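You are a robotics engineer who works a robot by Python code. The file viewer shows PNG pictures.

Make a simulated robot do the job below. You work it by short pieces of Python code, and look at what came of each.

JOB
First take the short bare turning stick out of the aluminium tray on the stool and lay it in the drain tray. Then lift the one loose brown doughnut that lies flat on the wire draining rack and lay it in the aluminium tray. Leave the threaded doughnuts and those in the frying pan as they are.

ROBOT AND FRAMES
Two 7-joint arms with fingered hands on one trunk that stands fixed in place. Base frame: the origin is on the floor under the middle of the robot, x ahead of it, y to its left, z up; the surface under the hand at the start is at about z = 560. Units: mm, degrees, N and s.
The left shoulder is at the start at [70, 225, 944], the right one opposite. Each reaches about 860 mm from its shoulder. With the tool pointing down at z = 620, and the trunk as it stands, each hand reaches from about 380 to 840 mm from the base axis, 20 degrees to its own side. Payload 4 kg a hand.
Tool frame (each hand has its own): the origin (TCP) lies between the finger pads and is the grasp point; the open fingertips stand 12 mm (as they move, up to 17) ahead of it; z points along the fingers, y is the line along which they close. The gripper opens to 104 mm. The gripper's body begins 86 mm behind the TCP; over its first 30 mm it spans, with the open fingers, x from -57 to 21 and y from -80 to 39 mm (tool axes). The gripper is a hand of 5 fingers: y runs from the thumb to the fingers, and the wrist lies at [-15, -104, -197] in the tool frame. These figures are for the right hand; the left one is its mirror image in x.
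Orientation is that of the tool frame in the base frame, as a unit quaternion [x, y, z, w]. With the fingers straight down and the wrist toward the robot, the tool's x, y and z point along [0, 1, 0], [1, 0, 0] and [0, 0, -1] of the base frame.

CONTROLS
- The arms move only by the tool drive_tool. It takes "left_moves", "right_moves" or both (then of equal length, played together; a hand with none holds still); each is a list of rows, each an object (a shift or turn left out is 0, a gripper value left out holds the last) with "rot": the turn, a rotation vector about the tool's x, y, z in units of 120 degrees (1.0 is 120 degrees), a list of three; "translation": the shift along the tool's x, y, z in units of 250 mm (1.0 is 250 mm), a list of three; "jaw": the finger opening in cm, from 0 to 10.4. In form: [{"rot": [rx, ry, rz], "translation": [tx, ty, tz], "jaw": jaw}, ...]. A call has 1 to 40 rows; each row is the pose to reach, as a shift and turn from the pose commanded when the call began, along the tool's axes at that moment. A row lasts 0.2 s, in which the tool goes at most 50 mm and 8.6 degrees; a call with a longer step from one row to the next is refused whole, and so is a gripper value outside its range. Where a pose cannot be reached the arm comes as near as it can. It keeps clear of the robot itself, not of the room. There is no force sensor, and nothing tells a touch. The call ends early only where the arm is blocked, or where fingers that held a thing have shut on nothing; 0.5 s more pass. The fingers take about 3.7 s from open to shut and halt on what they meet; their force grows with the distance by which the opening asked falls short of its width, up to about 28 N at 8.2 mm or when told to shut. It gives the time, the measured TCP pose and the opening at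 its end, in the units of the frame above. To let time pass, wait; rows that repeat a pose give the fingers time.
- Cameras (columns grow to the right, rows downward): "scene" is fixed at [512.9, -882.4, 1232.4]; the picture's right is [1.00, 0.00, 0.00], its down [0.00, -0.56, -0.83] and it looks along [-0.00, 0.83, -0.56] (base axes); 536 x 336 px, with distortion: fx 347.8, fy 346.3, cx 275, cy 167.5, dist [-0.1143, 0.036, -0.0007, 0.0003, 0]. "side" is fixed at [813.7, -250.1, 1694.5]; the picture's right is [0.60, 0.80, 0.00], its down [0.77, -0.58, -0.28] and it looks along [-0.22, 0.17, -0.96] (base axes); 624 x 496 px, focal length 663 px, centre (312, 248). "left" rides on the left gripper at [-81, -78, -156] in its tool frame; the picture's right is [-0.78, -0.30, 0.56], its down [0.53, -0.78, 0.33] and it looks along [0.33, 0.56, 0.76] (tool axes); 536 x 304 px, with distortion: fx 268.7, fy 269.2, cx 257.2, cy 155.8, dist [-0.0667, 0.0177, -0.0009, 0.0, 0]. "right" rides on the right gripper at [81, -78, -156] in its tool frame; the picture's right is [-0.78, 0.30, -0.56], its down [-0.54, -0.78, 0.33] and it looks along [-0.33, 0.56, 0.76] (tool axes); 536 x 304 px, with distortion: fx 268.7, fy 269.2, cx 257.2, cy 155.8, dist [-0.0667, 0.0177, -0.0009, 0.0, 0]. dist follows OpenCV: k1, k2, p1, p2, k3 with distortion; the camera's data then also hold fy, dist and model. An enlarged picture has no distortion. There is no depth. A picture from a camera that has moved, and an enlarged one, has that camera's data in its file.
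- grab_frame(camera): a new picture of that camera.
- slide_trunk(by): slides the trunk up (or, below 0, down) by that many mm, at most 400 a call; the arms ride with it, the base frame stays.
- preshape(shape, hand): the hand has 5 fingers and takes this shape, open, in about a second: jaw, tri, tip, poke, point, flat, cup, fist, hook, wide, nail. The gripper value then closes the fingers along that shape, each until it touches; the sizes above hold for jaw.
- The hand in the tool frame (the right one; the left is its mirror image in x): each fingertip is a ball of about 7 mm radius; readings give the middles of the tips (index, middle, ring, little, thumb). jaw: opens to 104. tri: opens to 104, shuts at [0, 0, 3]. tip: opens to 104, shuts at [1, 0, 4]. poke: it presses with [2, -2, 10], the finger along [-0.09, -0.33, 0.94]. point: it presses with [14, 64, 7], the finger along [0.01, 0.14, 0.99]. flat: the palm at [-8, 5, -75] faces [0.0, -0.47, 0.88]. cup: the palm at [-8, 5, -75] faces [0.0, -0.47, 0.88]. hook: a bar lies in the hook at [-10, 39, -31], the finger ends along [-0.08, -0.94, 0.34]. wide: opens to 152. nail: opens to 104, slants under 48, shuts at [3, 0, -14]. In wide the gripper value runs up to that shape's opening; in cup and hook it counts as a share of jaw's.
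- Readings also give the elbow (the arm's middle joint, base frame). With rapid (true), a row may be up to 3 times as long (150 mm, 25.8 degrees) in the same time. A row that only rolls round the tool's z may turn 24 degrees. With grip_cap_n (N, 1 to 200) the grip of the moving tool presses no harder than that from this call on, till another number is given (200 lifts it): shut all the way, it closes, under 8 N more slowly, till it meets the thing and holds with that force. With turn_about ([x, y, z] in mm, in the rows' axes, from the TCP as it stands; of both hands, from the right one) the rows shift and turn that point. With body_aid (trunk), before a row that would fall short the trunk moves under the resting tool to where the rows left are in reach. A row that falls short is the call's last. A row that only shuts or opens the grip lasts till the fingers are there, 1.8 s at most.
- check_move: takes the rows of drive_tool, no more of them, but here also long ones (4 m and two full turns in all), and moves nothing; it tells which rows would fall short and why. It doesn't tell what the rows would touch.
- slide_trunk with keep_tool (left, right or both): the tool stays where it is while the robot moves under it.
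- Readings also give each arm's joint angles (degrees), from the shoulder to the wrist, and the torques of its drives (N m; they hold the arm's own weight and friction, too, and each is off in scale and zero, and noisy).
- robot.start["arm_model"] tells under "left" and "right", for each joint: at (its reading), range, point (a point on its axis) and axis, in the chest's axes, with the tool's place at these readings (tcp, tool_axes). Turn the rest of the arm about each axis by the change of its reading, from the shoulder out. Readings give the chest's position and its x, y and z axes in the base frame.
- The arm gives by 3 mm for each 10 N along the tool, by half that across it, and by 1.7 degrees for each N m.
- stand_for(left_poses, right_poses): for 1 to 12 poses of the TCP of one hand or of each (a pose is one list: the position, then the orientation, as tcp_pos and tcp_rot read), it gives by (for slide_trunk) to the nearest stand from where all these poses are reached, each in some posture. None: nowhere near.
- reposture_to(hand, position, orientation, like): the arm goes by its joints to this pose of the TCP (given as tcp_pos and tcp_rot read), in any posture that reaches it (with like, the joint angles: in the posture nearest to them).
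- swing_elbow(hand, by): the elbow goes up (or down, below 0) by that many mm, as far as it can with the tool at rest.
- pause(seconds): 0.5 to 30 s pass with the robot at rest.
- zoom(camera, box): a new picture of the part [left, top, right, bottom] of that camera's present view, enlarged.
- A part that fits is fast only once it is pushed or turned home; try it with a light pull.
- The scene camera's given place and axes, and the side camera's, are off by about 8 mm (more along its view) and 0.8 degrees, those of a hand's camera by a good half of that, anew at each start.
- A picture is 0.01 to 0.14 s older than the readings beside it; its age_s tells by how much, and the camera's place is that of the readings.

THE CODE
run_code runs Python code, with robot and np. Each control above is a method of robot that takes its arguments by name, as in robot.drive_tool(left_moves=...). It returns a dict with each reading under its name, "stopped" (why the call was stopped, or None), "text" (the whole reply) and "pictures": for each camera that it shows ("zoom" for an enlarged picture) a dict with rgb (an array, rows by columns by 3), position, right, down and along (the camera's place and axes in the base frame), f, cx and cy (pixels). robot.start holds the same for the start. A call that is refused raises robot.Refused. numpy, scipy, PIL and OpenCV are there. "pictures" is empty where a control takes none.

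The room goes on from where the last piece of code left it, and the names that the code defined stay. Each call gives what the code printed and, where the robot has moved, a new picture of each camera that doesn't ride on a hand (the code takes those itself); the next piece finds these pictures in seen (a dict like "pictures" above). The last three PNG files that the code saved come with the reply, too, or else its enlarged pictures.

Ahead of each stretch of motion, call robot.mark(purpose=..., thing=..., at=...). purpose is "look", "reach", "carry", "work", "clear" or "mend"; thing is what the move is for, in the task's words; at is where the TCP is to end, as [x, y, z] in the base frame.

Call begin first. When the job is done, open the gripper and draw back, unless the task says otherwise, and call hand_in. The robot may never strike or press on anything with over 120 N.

Request:
begin()

```text
The code runs in /workdir/runs/start0.
clock: 0.0
left_tcp_pos: [542.1, 102.6, 883.9]
left_tcp_rot: [0.707, 0.707, 0.0, -0.001]
left_width: 103.8
left_shape: jaw
left_fingertips: [[-6.3, 57.4, 3.0], [10.4, 59.1, 4.5], [27.6, 59.9, 0.6], [42.2, 56.9, -18.8], [-0.5, -59.3, 2.1]]
left_joint angles: [75.6, 24.0, -45.6, 108.5, 47.6, -115.2, 55.7]
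left_joint torques: [14.92, -1.05, 5.54, -0.76, -0.73, 0.44, -0.07]
left_elbow: [371.5, 347.0, 880.5]
right_tcp_pos: [509.7, -336.9, 929.2]
right_tcp_rot: [0.707, 0.707, 0.0, 0.0]
right_width: 103.5
right_shape: jaw
right_fingertips: [[7.1, 57.8, 3.3], [-10.8, 58.2, 5.0], [-27.2, 59.1, -0.7], [-42.4, 57.0, -19.0], [0.6, -58.6, 1.5]]
right_joint angles: [76.2, 62.1, -36.4, 109.8, -108.3, 102.6, -145.0]
right_joint torques: [12.44, 3.28, 6.0, 0.21, -0.45, -0.71, 0.05]
right_elbow: [233.1, -510.4, 919.7]
trunk travel left (down, up): [-439.0, 501.0]
chest position: [0.7, 0.1, 943.8]
chest axes: [[1.0, 0.0, -0.0002], [0.0, 1.0, 0.0001], [0.0002, -0.0001, 1.0]]
at 0 s; pictures: scene, side
```

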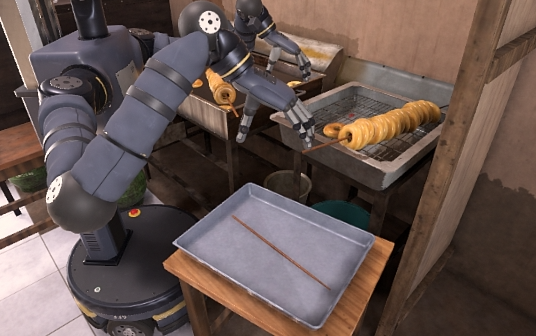

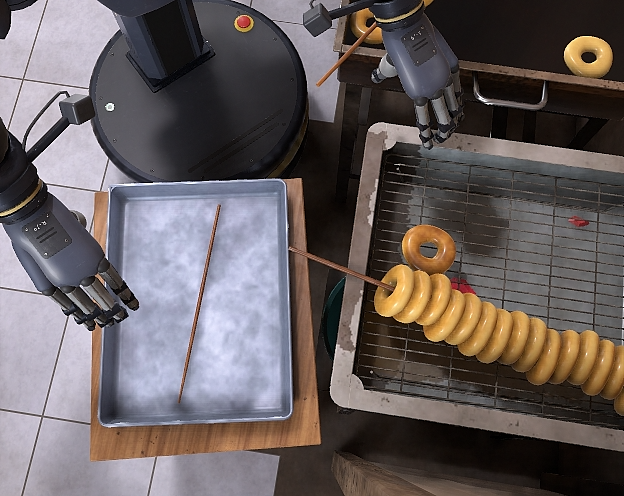

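```python
from PIL import Image
import json
print({k:v for k,v in robot.start.items() if k not in ('pictures','text')})
for k,p in robot.start['pictures'].items():
    print(k,{a:b for a,b in p.items() if a!='rgb'})
def save(p,name,s=1):
    im=Image.fromarray(p['rgb'])
    if s!=1: im=im.resize((int(im.width*s),int(im.height*s)),Image.LANCZOS)
    im.save(name)
L0=robot.grab_frame(camera='left')['pictures']['left']
R0=robot.grab_frame(camera='right')['pictures']['right']
save(L0,'l.png',2);save(R0,'r.png',2)
Z=robot.zoom(camera='scene',box=[0,0,536,336])['pictures']['zoom']
print({a:b for a,b in Z.items() if a!='rgb'},Z['rgb'].shape)
save(Z,'z.png')
```

```text
{'stopped': None, 'clock': 0.0, 'left_tcp_pos': [542.1, 102.6, 883.9], 'left_tcp_rot': [0.707, 0.707, 0.0, -0.001], 'left_width': 103.8, 'left_shape': 'jaw', 'left_fingertips': [[-6.3, 57.4, 3.0], [10.4, 59.1, 4.5], [27.6, 59.9, 0.6], [42.2, 56.9, -18.8], [-0.5, -59.3, 2.1]], 'left_joint angles': [75.6, 24.0, -45.6, 108.5, 47.6, -115.2, 55.7], 'left_joint torques': [14.92, -1.05, 5.54, -0.76, -0.73, 0.44, -0.07], 'left_elbow': [371.5, 347.0, 880.5], 'right_tcp_pos': [509.7, -336.9, 929.2], 'right_tcp_rot': [0.707, 0.707, 0.0, 0.0], 'right_width': 103.5, 'right_shape': 'jaw', 'right_fingertips': [[7.1, 57.8, 3.3], [-10.8, 58.2, 5.0], [-27.2, 59.1, -0.7], [-42.4, 57.0, -19.0], [0.6, -58.6, 1.5]], 'right_joint angles': [76.2, 62.1, -36.4, 109.8, -108.3, 102.6, -145.0], 'right_joint torques': [12.44, 3.28, 6.0, 0.21, -0.45, -0.71, 0.05], 'right_elbow': [233.1, -510.4, 919.7], 'trunk travel left (down, up)': [-439.0, 501.0], 'chest position': [0.7, 0.1, 943.8], 'chest axes': [[1.0, 0.0, -0.0002], [0.0, 1.0, 0.0001], [0.0002, -0.0001, 1.0]], 'arm_model': {'left': {'at': [75.57, 24.0, -45.6, 108.46, 47.56, -115.17, 55.73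], 'range': [[-66.0, 170.0], [-23.0, 147.0], [-147.0, 147.0], [2.0, 144.0], [-164.0, 164.0], [-115.0, 115.0], [-172.0, 172.0]], 'point': [[69.8, 155.1, 0.1], [69.8, 225.1, 0.1], [157.4, 265.4, -22.5], [370.9, 346.2, -62.9], [405.7, 275.6, 0.7], [437.7, 118.0, 136.9], [470.8, 118.0, 93.0]], 'axis': [[0.0, -1.0, 0.0001], [0.249, 0.0001, 0.9685], [-0.8848, -0.4067, 0.2275], [0.0977, -0.6393, -0.7627], [-0.1521, 0.7478, -0.6463], [-0.6599, -0.5636, -0.4969], [-0.6013, -0.0005, 0.799]], 'slides': [False, False, False, False, False, False, False], 'tcp': [542.1, 103.1, -60.4], 'tool_axes': [[-0.0008, 1.0, 0.0], [1.0, 0.0008, -0.0007], [-0.0007, 0.0, -1.0]]}, 'right': {'at': [76.15, 62.1, -36.38, 109.78, -108.3, 102.62, -144.99], 'range': [[-66.0, 170.0], [-23.0, 147.0], [-147.0, 147.0], [2.0, 144.0], [-164.0, 164.0], [-115.0, 115.0], [-172.0, 172.0]], 'point': [[69.8, -154.9, 0.1], [69.8, -224.9, 0.1], [114.8, -312.4, -11.0], [233.8, -511.0, -23.7], [297.3, -470.2, 43.7], [404.1, -352.1, 181.9], [437.2, -352.1, 137.9]], 'axis': [[0.0, -1.0, 0.0001], [-0.2391, -0.0001, -0.971], [0.4544, -0.8838, -0.1118], [-0.5491, -0.3767, 0.7461], [0.5064, 0.5602, 0.6555], [-0.4588, 0.8187, -0.3453], [0.6018, 0.0005, -0.7986]], 'slides': [False, False, False, False, False, False, False], 'tcp': [508.5, -337.0, -15.4], 'tool_axes': [[-0.0008, 1.0, 0.0001], [1.0, 0.0008, 0.0], [0.0, 0.0001, -1.0]]}}}
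scene {'position': array([ 512.9, -882.4, 1232.4]), 'right': array([1.   , 0.004, 0.   ]), 'down': array([ 0.0023, -0.5613, -0.8276]), 'along': array([-0.0033,  0.8276, -0.5613]), 'f': 347.8, 'cx': 275.0, 'cy': 167.5, 'fy': 346.3, 'dist': array([-0.1143,  0.036 , -0.0007,  0.0003,  0.    ]), 'model': 'radial', 'age_s': 0.046}
right {'position': array([ 431.3, -256. , 1083.4]), 'right': array([ 0.2952, -0.7765,  0.5567]), 'down': array([-0.7765, -0.5345, -0.3337]), 'along': array([ 0.5567, -0.3338, -0.7608]), 'f': 268.7, 'cx': 257.2, 'cy': 155.8, 'fy': 269.2, 'dist': array([-0.0667,  0.0177, -0.0009,  0.    ,  0.    ]), 'model': 'radial', 'age_s': 0.025}
left {'position': array([ 465.9,   21.2, 1040.9]), 'right': array([-0.296 , -0.7763, -0.5566]), 'down': array([-0.7771,  0.5345, -0.3322]), 'along': array([ 0.5553,  0.3343, -0.7614]), 'f': 268.7, 'cx': 257.2, 'cy': 155.8, 'fy': 269.2, 'dist': array([-0.0667,  0.0177, -0.0009,  0.    ,  0.    ]), 'model': 'radial', 'age_s': 0.013}
side {'position': array([ 813.7, -250.1, 1694.5]), 'right': array([0.6, 0.8, 0. ]), 'down': array([ 0.7686, -0.5765, -0.2775]), 'along': array([-0.222 ,  0.1665, -0.9607]), 'f': 662.7, 'cx': 312.0, 'cy': 248.0, 'age_s': 0.04}
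{'position': array([ 512.9, -882.4, 1232.4]), 'right': array([1.   , 0.004, 0.   ]), 'down': array([ 0.0023, -0.5613, -0.8276]), 'along': array([-0.0033,  0.8276, -0.5613]), 'f': 314.8, 'cx': 270.9, 'cy': 164.8, 'age_s': 0.046} (332, 536, 3)
at 0 s; pictures: l.png, r.png, z.png
```

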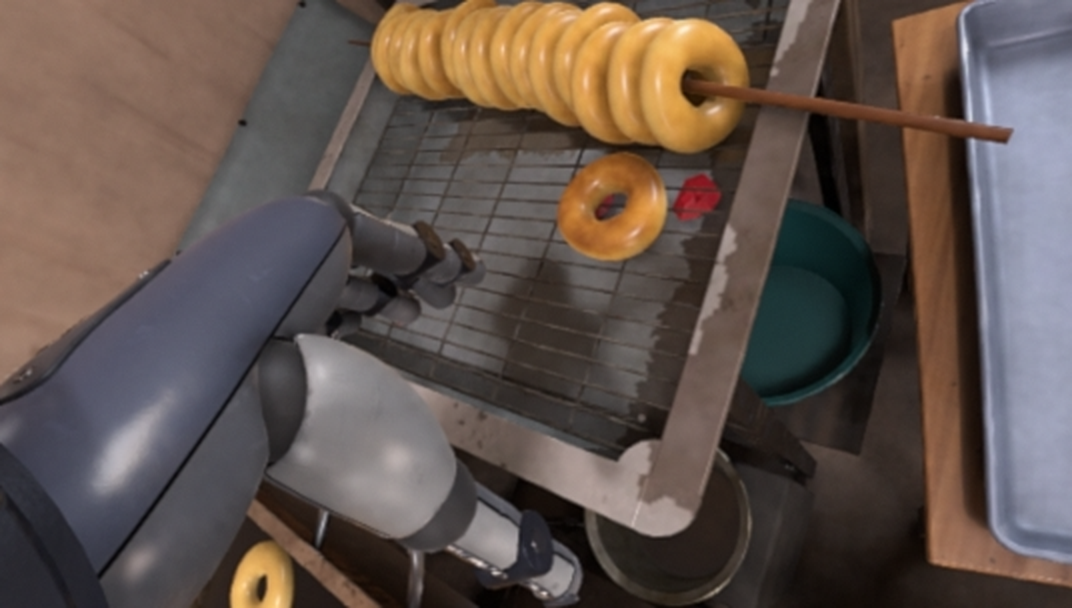

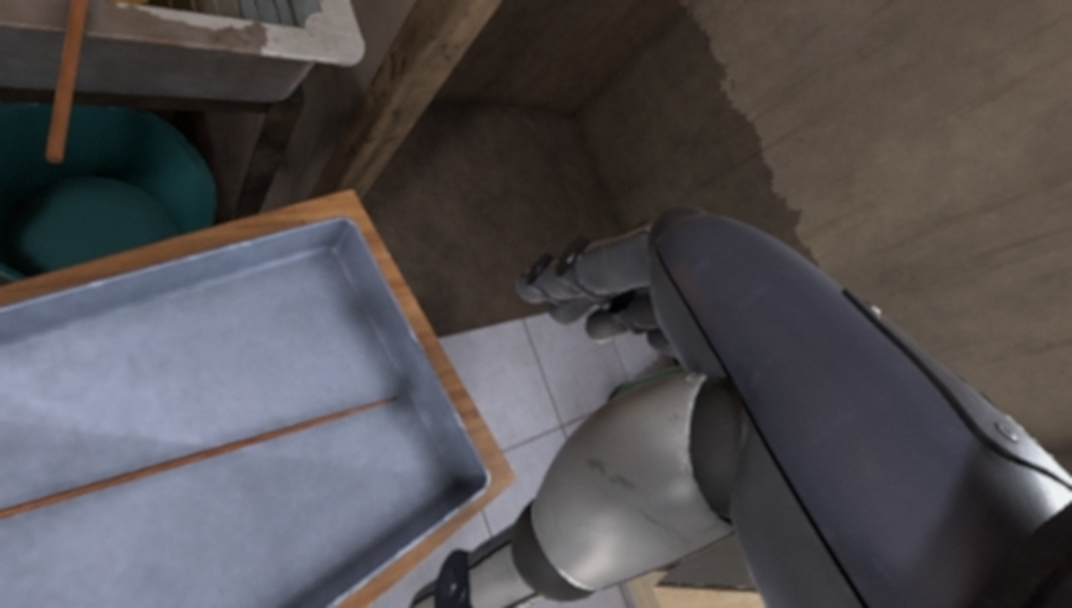

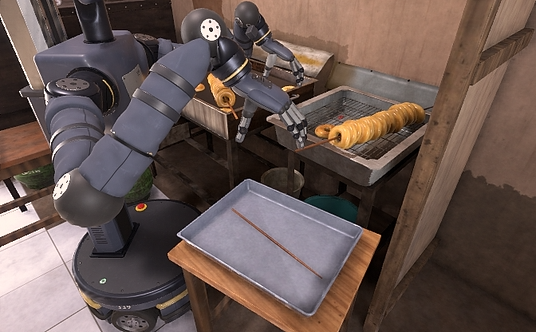

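```python
def zoom(cam,box,name=None):
    p=robot.zoom(camera=cam,box=box)['pictures']['zoom']
    if name: save(p,name)
    print(name,p['rgb'].shape,p['f'],p['cx'],p['cy'])
    return p
A=zoom('scene',[160,170,400,336],'a.png')
B=zoom('scene',[260,60,460,200],'b.png')
C=zoom('side',[80,165,330,465],'c.png')
for p,n in((A,'a'),(B,'b'),(C,'c')): save(p,n+'.png',2)
```

```text
a.png (332, 536, 3) 663.6 257.8 -4.9
b.png (332, 536, 3) 789.5 66.4 255.1
c.png (496, 624, 3) 1095.7 488.9 137.2
at 0 s; pictures: a.png, b.png, c.png
```

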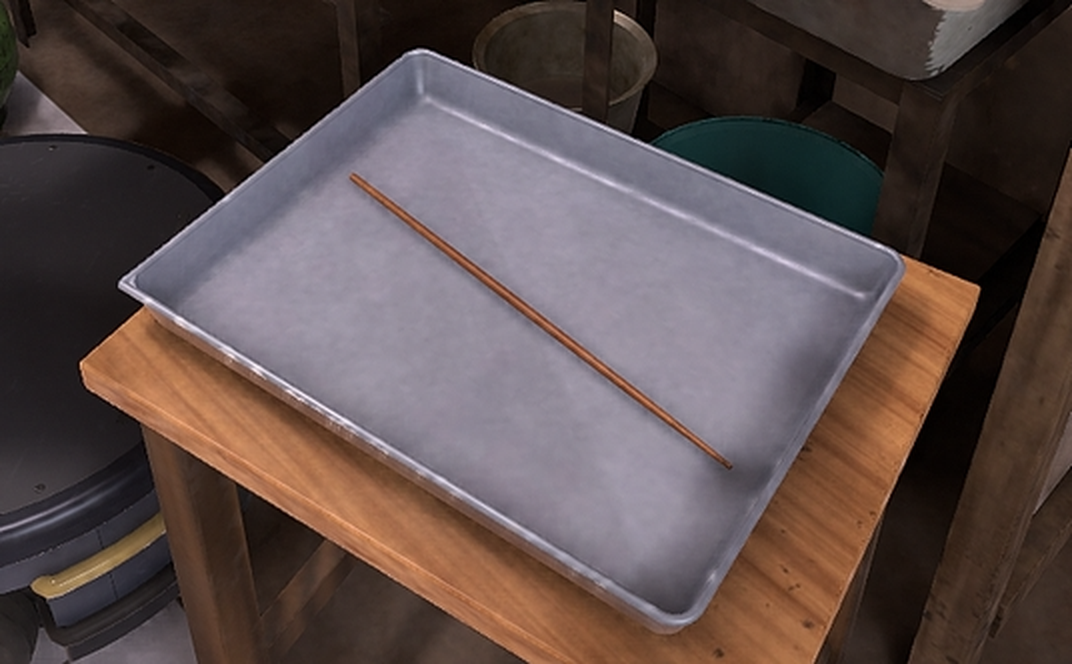

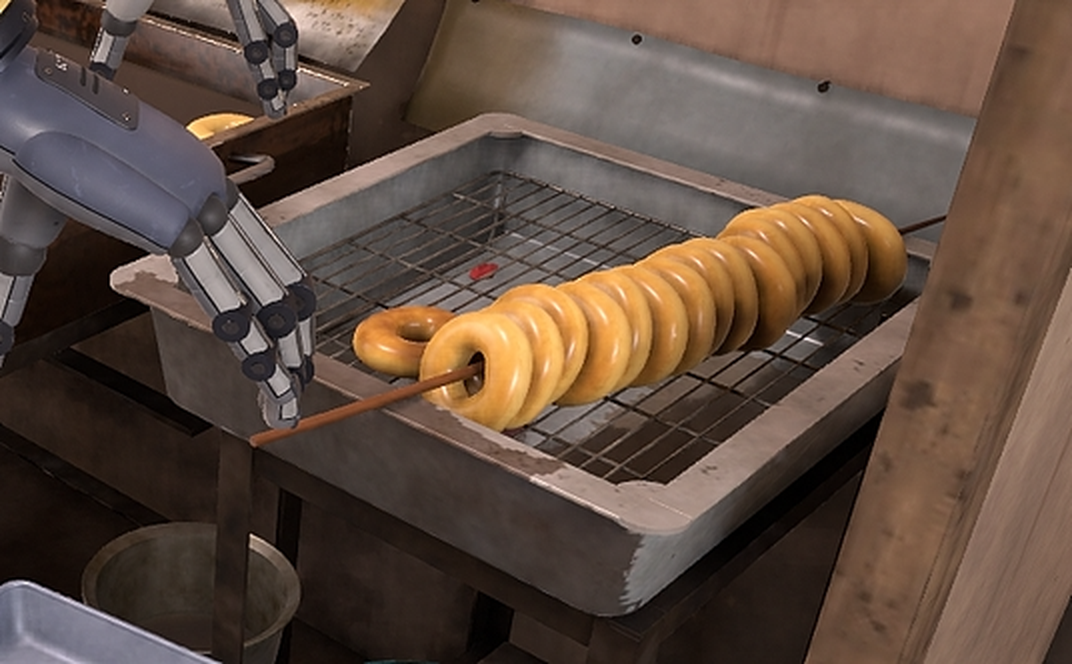

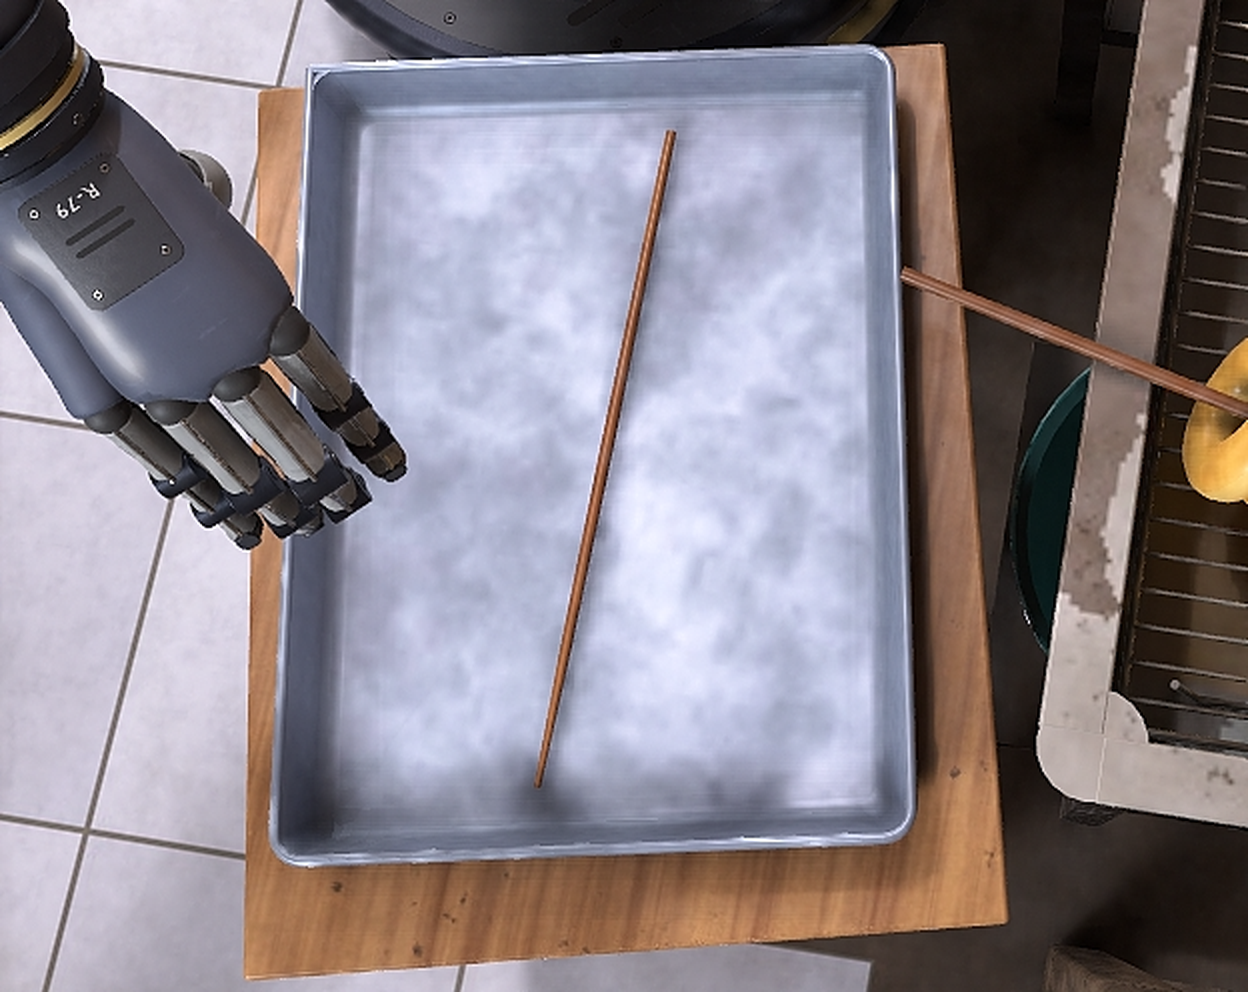

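```python
import cv2
from scipy.spatial.transform import Rotation as Ro
from scipy.optimize import least_squares
D=zoom('side',[310,100,624,460]);save(D,'d.png',2)
def ray(p,u,v,s=1):
    # pixel coords in an image scaled by s
    u=(u+0.5)/s-0.5; v=(v+0.5)/s-0.5
    if 'dist' in p:
        K=np.array([[p['f'],0,p['cx']],[0,p.get('fy',p['f']),p['cy']],[0,0,1.]])
        x,y=cv2.undistortPoints(np.array([[[u,v]]],float),K,np.array(p['dist']))[0,0]
    else:
        x=(u-p['cx'])/p['f'];y=(v-p['cy'])/p['f']
    d=x*np.array(p['right'])+y*np.array(p['down'])+np.array(p['along'])
    return np.array(p['position'],float),d/np.linalg.norm(d)
def tri(*rs):
    M=np.zeros((3,3));b=np.zeros(3)
    for o,d in rs:
        P=np.eye(3)-np.outer(d,d);M+=P;b+=P@o
    X=np.linalg.solve(M,b)
    return X.round(1),[round(float(np.linalg.norm(np.cross(X-o,d))),1) for o,d in rs]
def onz(r,z):
    o,d=r; return (o+d*(z-o[2])/d[2]).round(1)
def proj(p,X,s=1):
    v=np.array(X,float)-p['position']
    x=v@p['right']/(v@p['along']);y=v@p['down']/(v@p['along'])
    if 'dist' in p:
        k1,k2,p1,p2,k3=p['dist'];r2=x*x+y*y;k=1+k1*r2+k2*r2*r2
        x,y=x*k+2*p1*x*y+p2*(r2+2*x*x),y*k+p1*(r2+2*y*y)+2*p2*x*y
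    u=p['f']*x+p['cx'];w=p.get('fy',p['f'])*y+p['cy']
    return np.array([(u+.5)*s-.5,(w+.5)*s-.5]).T
print('stick thick',tri(ray(A,352,177,2),ray(C,671,131,2)))
print('stick thin',tri(ray(A,731,467,2),ray(C,538,787,2),ray(R0,397,399,2)),tri(ray(A,731,467,2),ray(C,538,787,2)))
print('stool corners',tri(ray(A,980,287,2),ray(C,1008,922,2),ray(R0,353,190,2)),tri(ray(A,81,361,2),ray(C,259,91,2)))
print('long stick end',tri(ray(B,253,441,2),ray(C,903,273,2),ray(R0,55,158,2),ray(L0,1010,135,2)))
print('tray corner',tri(ray(A,119,287,2),ray(C,307,66,2)))
LZ=zoom('left',[150,0,450,200]);save(LZ,'lz.png',2)
RZ=zoom('right',[0,80,280,304]);save(RZ,'rz.png',2)
```

```text
None (496, 624, 3) 913.1 194.1 203.9
stick thick (array([ 386. , -139.5,  560.5]), [1.3, 1.3])
stick thin (array([ 635.1, -393.5,  563.3]), [2.1, 1.6, 1.3]) (array([ 635.6, -393. ,  563.3]), [1.8, 1.8])
stool corners (array([ 828.6, -241.9,  554.9]), [1.1, 0.7, 1.7]) (array([ 227.9, -308.3,  554.4]), [2.0, 2.0])
long stick end (array([ 580. , -115.6,  765.7]), [4.9, 1.6, 5.6, 9.5])
tray corner (array([ 250.5, -278.2,  590.8]), [2.5, 2.5])
None (306, 536, 3) 394.7 200.7 238.9
None (306, 536, 3) 347.0 386.7 102.6
at 0 s; pictures: d.png, lz.png, rz.png
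```

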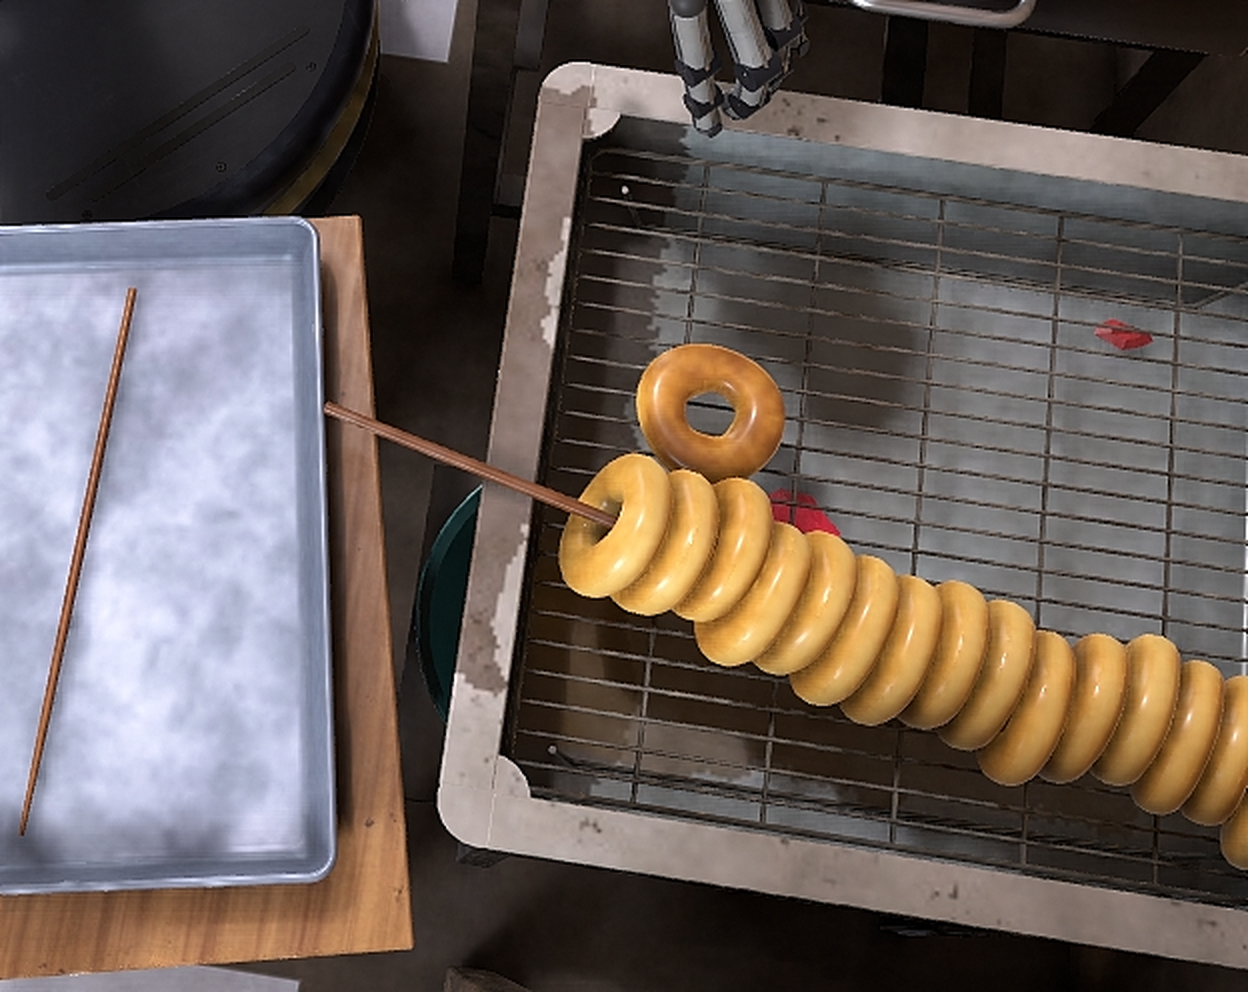

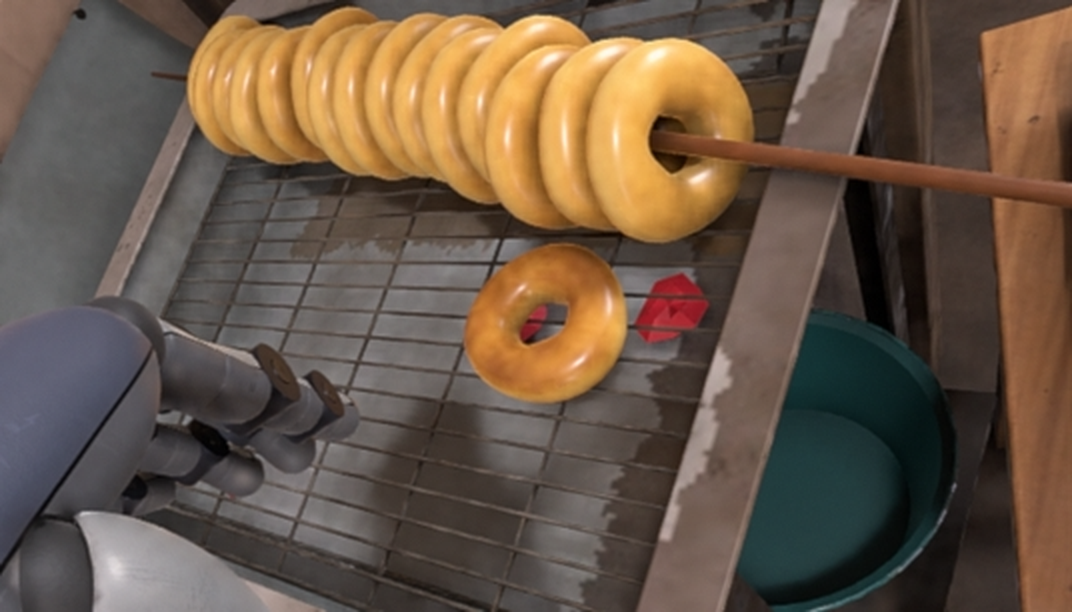

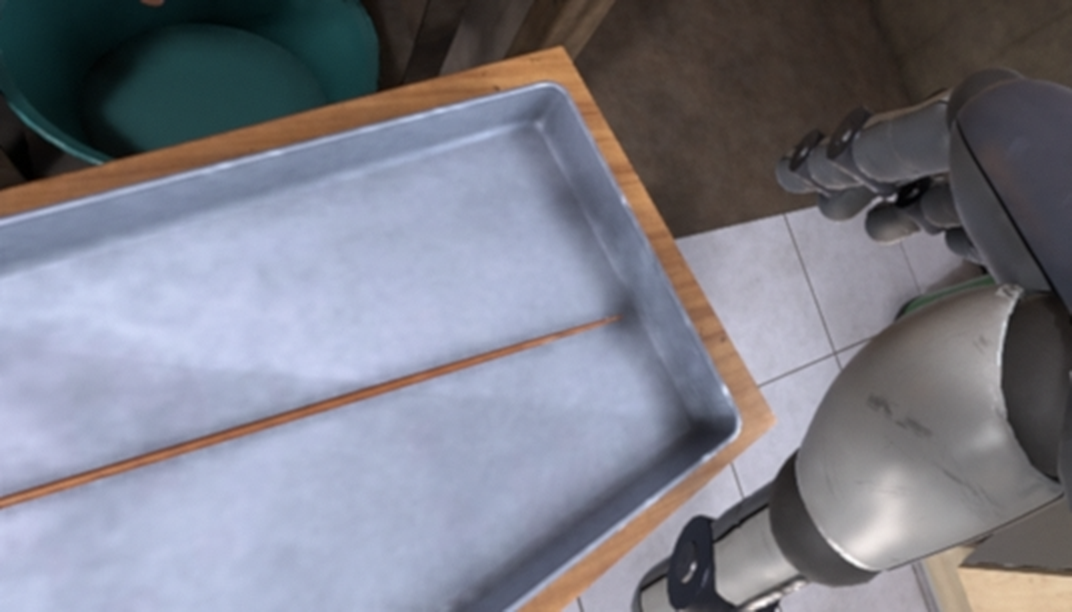

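```python
print('donut hole',tri(ray(D,710,410,2),ray(LZ,545,320,2),ray(B,415,335,2)))
print('inner corner tab near-left',tri(ray(D,620,116,2),ray(L0,619,461,2)))
print('inner corner tab near-left2',tri(ray(D,585,139,2),ray(L0,661,440,2)))
print('inner corner tab near-right',tri(ray(D,528,796,2),ray(B,668,485,2)))
print('inner corner tab near-right2',tri(ray(D,500,756,2),ray(B,615,484,2)))
print('red',tri(ray(D,1123,334,2),ray(B,483,271,2)))
print('far stick end',tri(ray(LZ,153,74,2),ray(B,945,217,2)))
for z in (750,):
    for n,(u,v) in dict(nl=(560,70),nr=(455,835),fl=(1247,155),fli=(1247,203),fr=(1247,960),fri=(1247,905)).items():
        print(n,onz(ray(D,u,v,2),z))
    for n,(u,v) in dict(nl=(110,280),nr=(665,532),fl=(497,113),fli=(500,135),fri=(925,258)).items():
        print('B',n,onz(ray(B,u,v,2),z))
E=zoom('side',[370,200,490,330]);save(E,'e.png',2)
F=zoom('scene',[305,105,375,155]);save(F,'f.png',2)
G=zoom('side',[290,0,624,180]);save(G,'g.png',2)
```

```text
donut hole (array([700.4,  51.8, 746.1]), [1.2, 7.1, 6.8])
inner corner tab near-left (array([543.5, 112.3, 774.3]), [0.7, 0.7])
inner corner tab near-left2 (array([542.9,  87.7, 774.7]), [0.3, 0.3])
inner corner tab near-right (array([ 802.9, -153.9,  756.6]), [1.3, 1.3])
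inner corner tab near-right2 (array([ 776.7, -152. ,  755.3]), [0.9, 0.9])
red (array([798.5, 305.5, 665.2]), [2.4, 2.4])
far stick end (array([1110.4,  207.1,  771. ]), [13.4, 13.4])
nl [493.7 111.7 750. ]
nr [ 794.7 -194.1  750. ]
fl [766.  387.4 750. ]
fli [786.9 367.  750. ]
fr [1077.9   83.   750. ]
fri [1058.9  101.5  750. ]
B nl [492.8 113.9 750. ]
B nr [ 793.9 -190.2  750. ]
B fl [822.5 443.6 750. ]
B fli [815.3 391.3 750. ]
B fri [1072.8  151.8  750. ]
None (496, 624, 3) 2528.5 -138.2 183.1
None (332, 536, 3) 2263.6 -159.3 413.5
None (496, 624, 3) 1238.1 41.1 463.3
at 0 s; pictures: e.png, f.png, g.png
```

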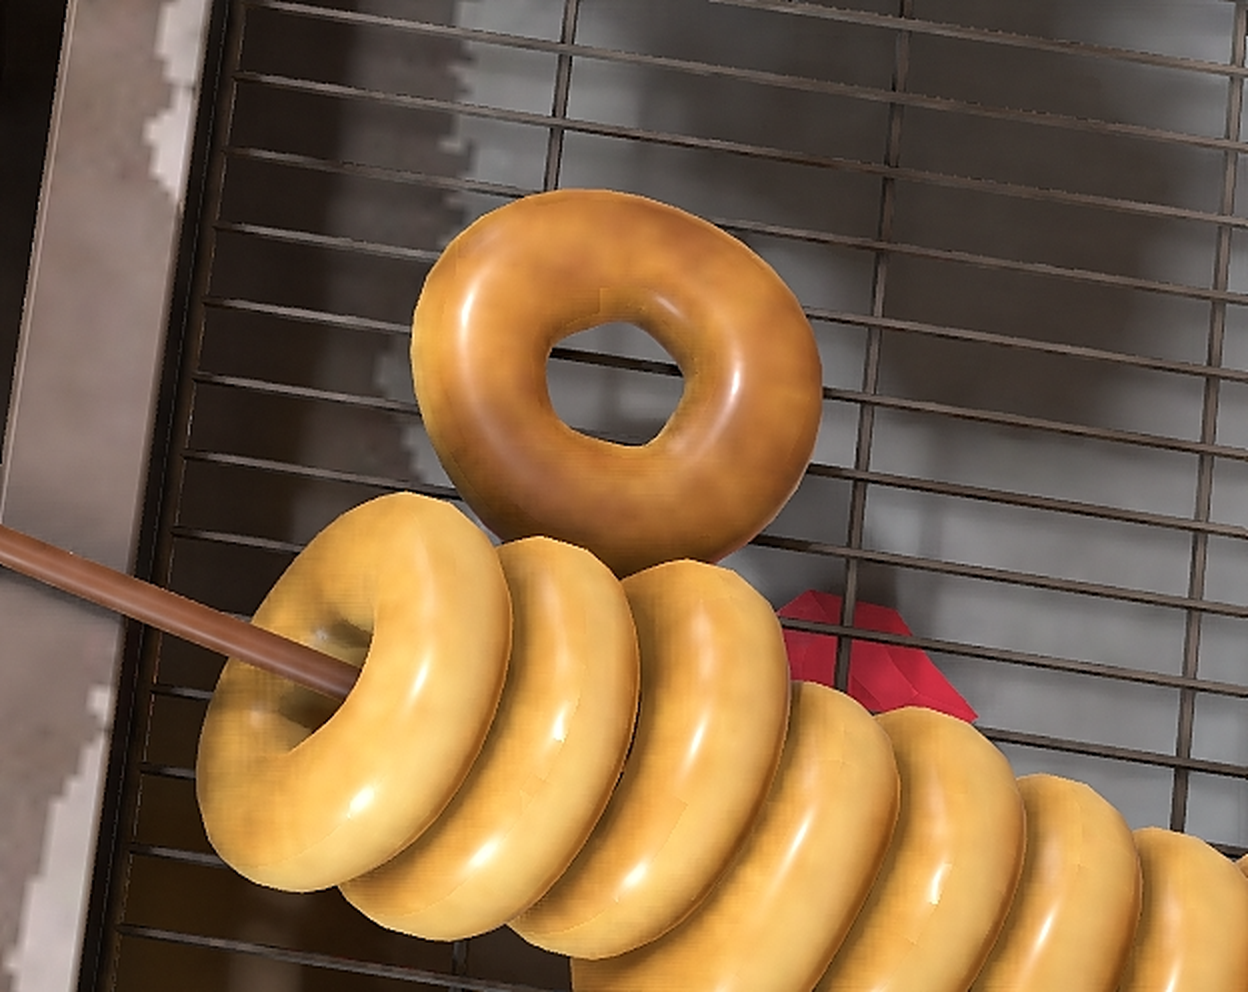

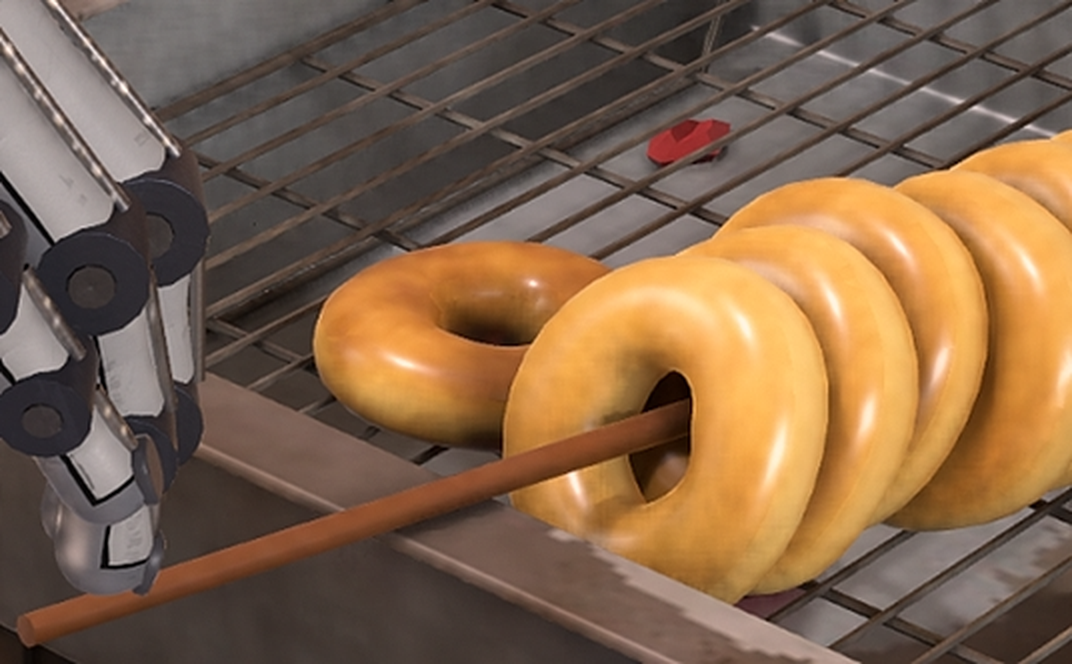

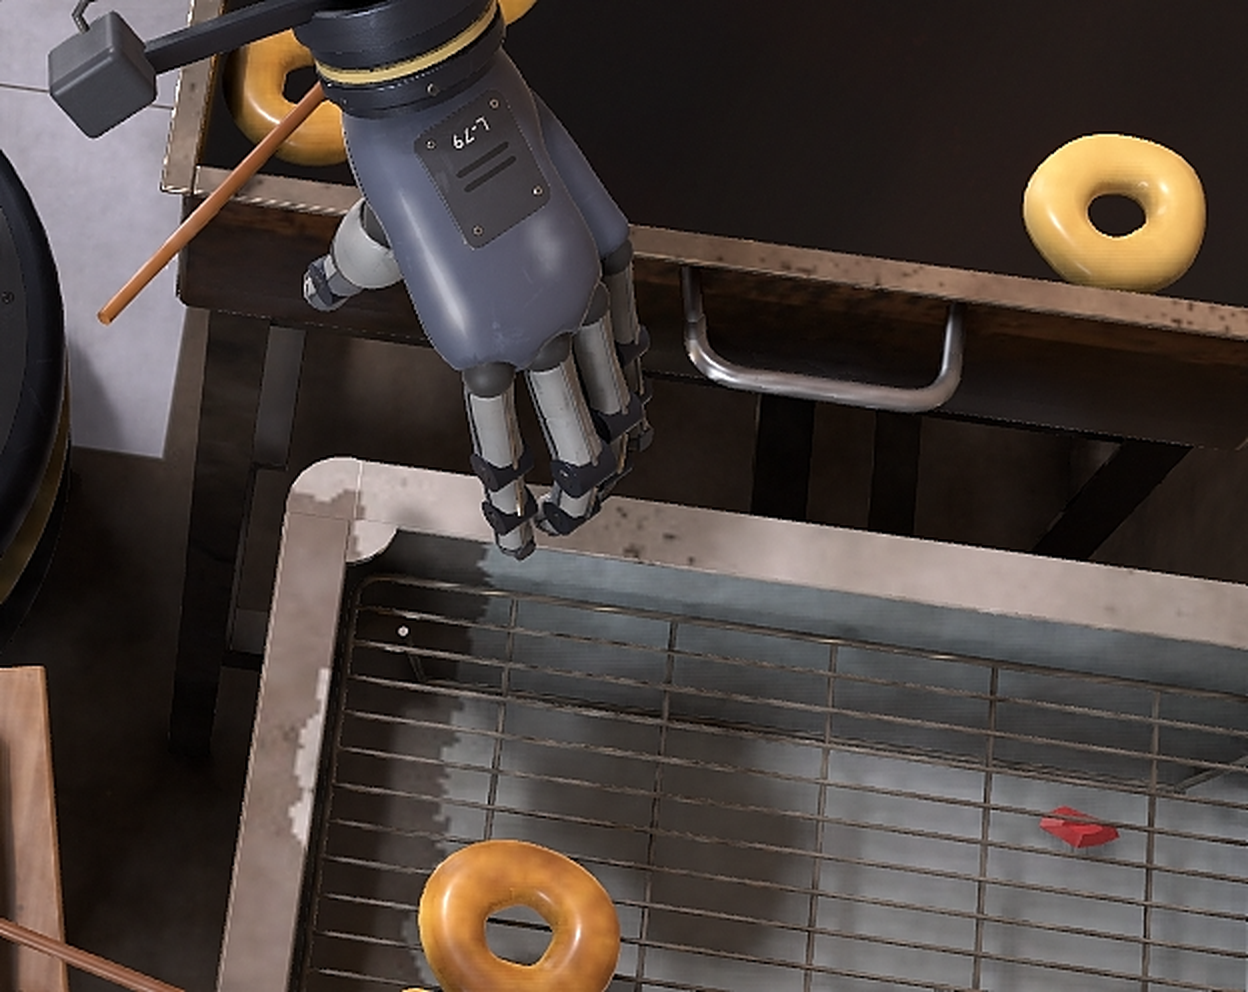

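```python
L1=zoom('left',[200,110,400,290]);save(L1,'l1.png',2)
L2=zoom('left',[380,0,536,100]);save(L2,'l2.png',2)
H=zoom('scene',[260,70,380,145]);save(H,'h.png',2)
```

```text
None (306, 536, 3) 444.4 194.0 76.9
None (306, 536, 3) 758.1 -309.0 465.6
None (332, 536, 3) 1496.8 70.3 429.2
at 0 s; pictures: l1.png, l2.png, h.png
```

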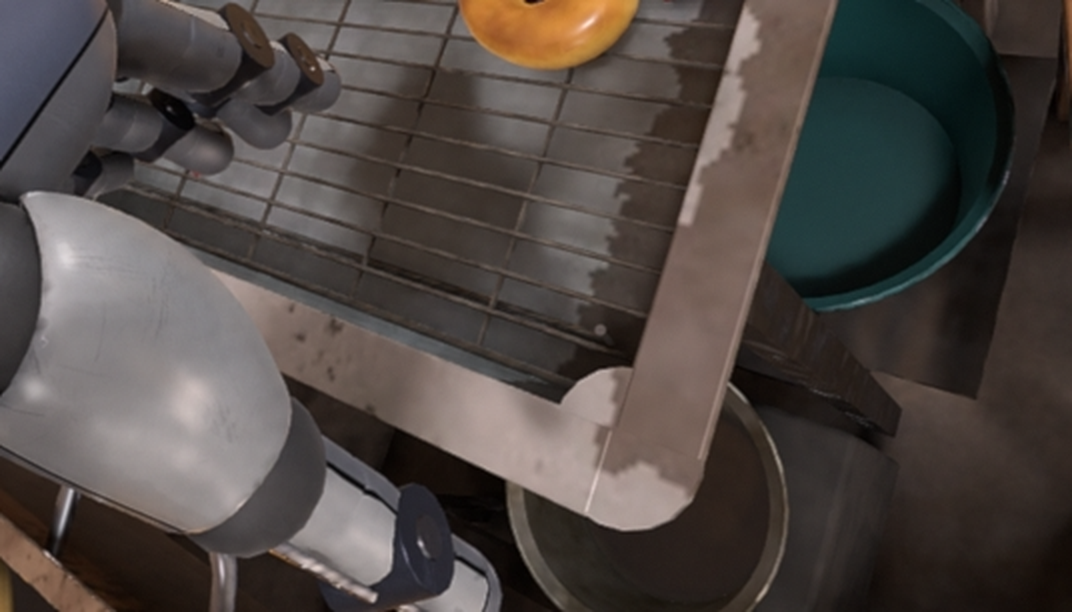

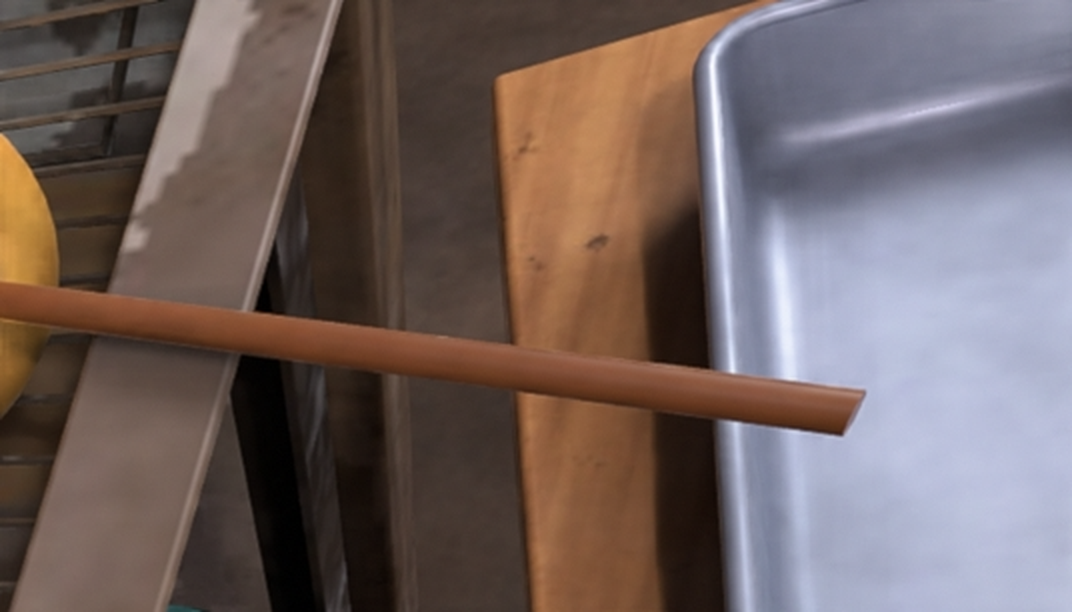

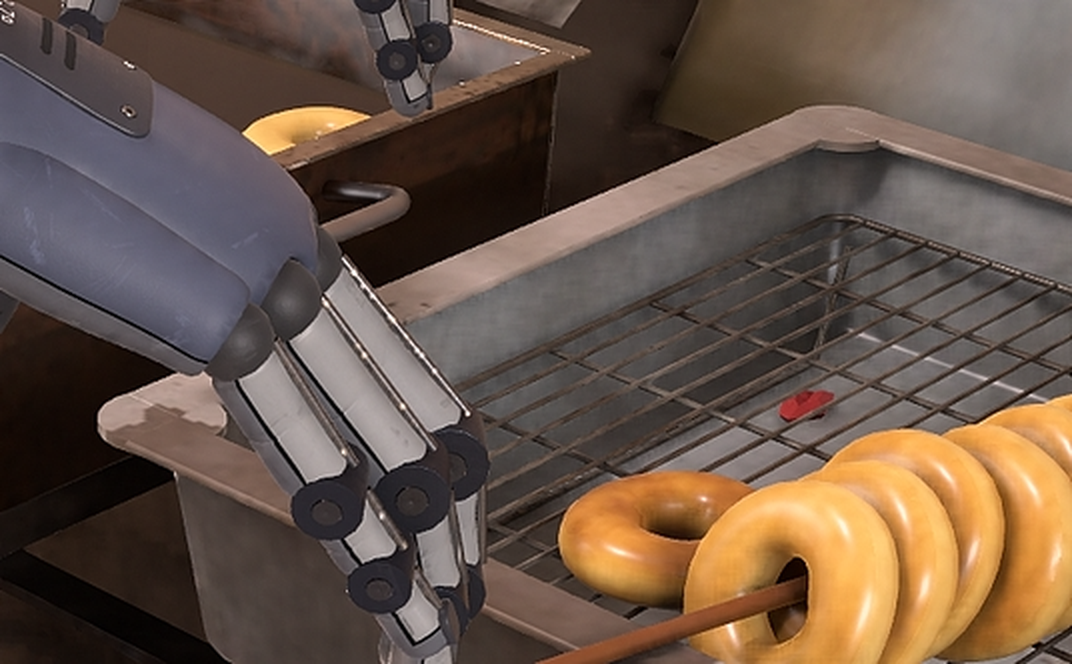

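```python
cams=['scene','side','left','right']
for p in (A,B,F,H,Z): p['cam']='scene'
for p in (C,D,E,G): p['cam']='side'
for p in (L0,L1,L2,LZ): p['cam']='left'
for p in (R0,RZ): p['cam']='right'
obs={
'thick':[(A,352,177),(C,671,131)],
'thin':[(A,731,467),(C,538,787),(RZ,622,318)],
'stoolFL':[(A,980,287),(C,1008,922),(RZ,562,46),(L2,496,77)],
'knot':[(C,954,772),(L2,597,242)],
'stoolNR':[(A,81,361),(C,259,91)],
'stoolFR':[(C,246,980),(RZ,775,420)],
'longend':[(F,28,628),(C,903,273),(R0,55,158),(L2,853,412)],
'traycorner':[(A,119,287),(C,307,66)],
'tab1':[(G,399,528),(L1,560,404)],
'tab2':[(G,346,563),(L1,633,368),(H,218,432)],
'seam1':[(G,360,460),(L1,586,513)],
'seam2':[(G,286,512),(L1,706,460)],
'tab3':[(D,528,796),(B,668,485)],
'tab4':[(D,500,756),(B,615,484)],
'w1':[(G,515,598),(L1,481,345)],
'w2':[(G,674,622),(L1,351,301)],
'w3':[(G,835,644),(L1,247,263),(H,551,351)],
'w4':[(G,996,667),(H,651,304)],
'w5':[(G,1157,690),(H,746,259)],
'leg':[(G,403,631),(L1,600,329)],
'red':[(G,1078,827),(H,806,405)],
'hole':[(E,616,384),(LZ,545,323)],
'lidx':[(G,517,538),(H,410,95),(L1,318,90)],
'ridx':[(C,386,459),(RZ,795,175)],
}
known={'lidx':([599.5,96.3,880.9],2.5),'ridx':([567.5,-329.8,925.9],2.5)}
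planes=[['tab1','tab2','seam1','seam2','tab3','tab4'],['w1','w2','w3','w4','w5'],['stoolFL','knot','stoolNR','stoolFR']]
def corr(p,cp=None):
    cp=CP if cp is None else cp
    c=cp[cams.index(p['cam'])]
    M=np.array([p['right'],p['down'],p['along']]).T
    M2=M@Ro.from_rotvec(np.radians(c[3:])).as_matrix()
    q=dict(p);q['position']=np.array(p['position'])+M@c[:3];q['right'],q['down'],q['along']=M2.T
    return q
def bundle(verbose=True):
    global CP,PT
    names=list(obs)
    X0=np.array([tri(*[ray(p,u,v,2) for p,u,v in obs[n]])[0] for n in names])
    sig=np.array([[5,5,8,.5,.5,.5]]*2+[[3,3,4,.3,.3,.3]]*2)
    def res(x):
        cp=x[:24].reshape(4,6);X=dict(zip(names,x[24:].reshape(-1,3)))
        r=list((cp/sig).ravel())
        cache={}
        for n in names:
            for p,u,v in obs[n]:
                if id(p) not in cache: cache[id(p)]=corr(p,cp)
                r+=list((proj(cache[id(p)],X[n],2)-[u,v])/(4 if n in known else 2))
            if n in known: r+=list((X[n]-known[n][0])/known[n][1])
        for pl in planes:
            z=np.array([X[n][2] for n in pl]);r+=list((z-z.mean())/1.0)
        return np.array(r)
    s=least_squares(res,np.r_[np.zeros(24),X0.ravel()],loss='soft_l1',f_scale=2,x_scale='jac')
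    CP=s.x[:24].reshape(4,6);PT=dict(zip(names,s.x[24:].reshape(-1,3)))
    print(CP.round(2),s.cost)
    if verbose:
        for n in names: print(n,PT[n].round(1),[ (proj(corr(p),PT[n],2)-[u,v]).round(0).tolist() for p,u,v in obs[n]])
bundle()
```

```text
[[-2.88 -2.17 -1.82  0.11  0.34 -0.31]
 [-3.03 -1.72  0.57 -0.26  0.08 -0.62]
 [ 3.62  3.76 -0.26 -0.18  0.57  0.14]
 [ 2.18 -2.74  7.33  0.17  0.12 -0.03]] 16.908874074113797
thick [ 391.8 -145.   569.5] [[-0.0, -0.0], [0.0, 0.0]]
thin [ 640.2 -394.1  569.6] [[0.0, -0.0], [-1.0, 0.0], [-1.0, -1.0]]
stoolFL [ 831.4 -242.7  561.9] [[0.0, -1.0], [-0.0, -0.0], [-0.0, 1.0], [-0.0, -1.0]]
knot [ 757.9 -221.3  562.8] [[1.0, 1.0], [1.0, 1.0]]
stoolNR [ 236.3 -313.5  562.5] [[0.0, 1.0], [0.0, -0.0]]
stoolFR [ 631.8 -560.5  562.2] [[0.0, -0.0], [1.0, -0.0]]
longend [ 580.5 -118.4  767.5] [[0.0, -0.0], [0.0, -0.0], [1.0, 0.0], [0.0, 0.0]]
traycorner [ 258.4 -283.8  599.4] [[-1.0, -0.0], [0.0, 1.0]]
tab1 [539.2 113.5 763.7] [[-0.0, -0.0], [-0.0, -0.0]]
tab2 [538.7  86.7 764. ] [[1.0, -1.0], [-0.0, -1.0], [-1.0, 1.0]]
seam1 [506.6 119.5 764.2] [[1.0, 1.0], [1.0, 1.0]]
seam2 [506.1  80.1 763.7] [[-1.0, -0.0], [-1.0, -0.0]]
tab3 [ 804.4 -155.3  763.9] [[1.0, 2.0], [-3.0, -0.0]]
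tab4 [ 778.4 -154.   763.5] [[-1.0, -2.0], [2.0, -0.0]]
w1 [583.5 146.6 726.8] [[-1.0, 2.0], [-1.0, 1.0]]
w2 [630.9 195.1 726.4] [[0.0, -0.0], [1.0, -0.0]]
w3 [678.7 243.4 726.3] [[0.0, -0.0], [1.0, 0.0], [0.0, -1.0]]
w4 [726.2 291.1 726.2] [[-0.0, -1.0], [1.0, -0.0]]
w5 [773.8 338.5 726.5] [[-0.0, -1.0], [0.0, 0.0]]
leg [566.7 100.3 726.4] [[0.0, -0.0], [0.0, -0.0]]
red [798.6 297.2 677.3] [[0.0, 0.0], [-0.0, -0.0]]
hole [700.9  50.8 741.6] [[-0.0, 0.0], [-1.0, 0.0]]
lidx [601.3  98.  883.2] [[-2.0, -2.0], [-0.0, 4.0], [-1.0, -1.0]]
ridx [ 566.8 -329.8  925.3] [[0.0, -0.0], [1.0, -1.0]]
at 0 s; pictures: none, as the robot has not moved
```

```python
from PIL import ImageDraw
def top(p,z,x0,x1,y0,y1,s,name,pts=()):
    q=corr(p)
    xs=np.arange(x0,x1,1/s);ys=np.arange(y1,y0,-1/s)
    XX,YY=np.meshgrid(xs,ys);P=np.c_[XX.ravel(),YY.ravel(),np.full(XX.size,z)]
    uv=proj(q,P).reshape(len(ys),len(xs),2).astype(np.float32)
    im=Image.fromarray(cv2.remap(p['rgb'],uv[...,0],uv[...,1],cv2.INTER_CUBIC));d=ImageDraw.Draw(im)
    for x in range(int(np.ceil(x0/50)*50),x1,50):
        d.text(((x-x0)*s+2,2),str(x),fill='cyan')
        for y in range(int(np.ceil(y0/50)*50),y1,50):
            a,b=(x-x0)*s,(y1-y)*s
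            d.line([a-4,b,a+4,b],fill='cyan');d.line([a,b-4,a,b+4],fill='cyan');d.text((2,b),str(y),fill='cyan')
    for x,y in pts:
        a,b=(x-x0)*s,(y1-y)*s;d.ellipse([a-7*s,b-7*s,a+7*s,b+7*s],outline='lime')
    im.save(name)
SD=dict(robot.start['pictures']['side']);SD['cam']='side'
top(SD,750,250,1100,-300,450,1.3,'t.png')
# stick diameter profile
S1=zoom('side',[160,195,260,300]);S2=zoom('side',[150,300,250,410]);S1['cam']=S2['cam']='side'
a,b=PT['thick'],PT['thin'];sd=(b-a)/np.linalg.norm(b-a);n=np.array([-sd[1],sd[0],0]);print(np.linalg.norm(b-a),np.degrees(np.arctan2(sd[1],sd[0])))
from scipy.ndimage import map_coordinates
for t in range(5,350,20):
    p=S1 if t<165 else S2
    w=np.arange(-12,12,.1);P=a+sd*t+w[:,None]*n
    uv=proj(corr(p),P);bl=map_coordinates(p['rgb'][...,2].astype(float),[uv[:,1],uv[:,0]],order=1)
    th=(np.median(np.r_[bl[:40],bl[-40:]])+bl.min())/2;m=w[bl<th];print(t,round(m.max()-m.min(),1),round(m.mean(),1),end=' | ')
AM=robot.start['arm_model']
def fk(side,q,cz=943.8):
    m=AM[side];R=np.eye(3);t=np.zeros(3);pts=[]
    for i in range(7):
        p=np.array(m['point'][i]);ax=np.array(m['axis'][i]);ax=ax/np.linalg.norm(ax)
        pts.append(R@p+t)
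        Ri=Ro.from_rotvec(ax*np.radians(q[i]-m['at'][i])).as_matrix()
        t=t+R@(p-Ri@p);R=R@Ri
    c=np.array([0.7,0.1,cz])
    return R@np.array(m['tcp'])+t+c,R@np.array(m['tool_axes']).T,np.array(pts)+c
def Rt(yaw,tilt=0,pitch=0):
    # yaw: heading of tool y; tilt about tool y; pitch about tool x (applied first, in the level frame)
    c,s=np.cos(np.radians(yaw)),np.sin(np.radians(yaw))
    R=np.array([[-s,c,0],[c,s,0],[0,0,-1]]).T
    return R@Ro.from_euler('x',pitch,degrees=True).as_matrix()@Ro.from_euler('y',tilt,degrees=True).as_matrix()
def ik(side,pos,R,cz=943.8,q0=None):
    m=AM[side];rg=np.array(m['range']);q0=np.clip(np.array(m['at'] if q0 is None else q0,float),rg[:,0]+.1,rg[:,1]-.1)
    def r(q):
        p,Rr,_=fk(side,q,cz);return np.r_[p-pos,200*Ro.from_matrix(Rr@R.T).as_rotvec(),0.003*(q-q0)]
    s=least_squares(r,q0,bounds=(rg[:,0],rg[:,1]),max_nfev=60)
    return s.x,np.linalg.norm(s.fun[:6])
_,_,pts=fk('right',AM['right']['at']);print(pts)
q=np.array(AM['right']['at']);
for e in (2,10,20,30,40,50):
    q[3]=e;_,_,pts=fk('right',q);print(e,np.linalg.norm(pts[5]-pts[1]))
```

```text
None (496, 624, 3) 3130.5 793.8 250.4
None (496, 624, 3) 2988.2 817.0 -234.5
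351.67797841872056 -45.08041886616598
5 7.3 1.4 | 25 8.0 1.5 | 45 7.7 1.4 | 65 8.1 1.5 | 85 8.0 1.5 | 105 8.7 1.6 | 125 8.7 1.4 | 145 8.8 1.4 | Traceback (most recent call last):
  File "code7", line 27, in <module>
    th=(np.median(np.r_[bl[:40],bl[-40:]])+bl.min())/2;m=w[bl<th];print(t,round(m.max()-m.min(),1),round(m.mean(),1),end=' | ')
                                                                                ~~~~~^^
ValueError: zero-size array to reduction operation maximum which has no identity
at 0 s; pictures: t.png
```

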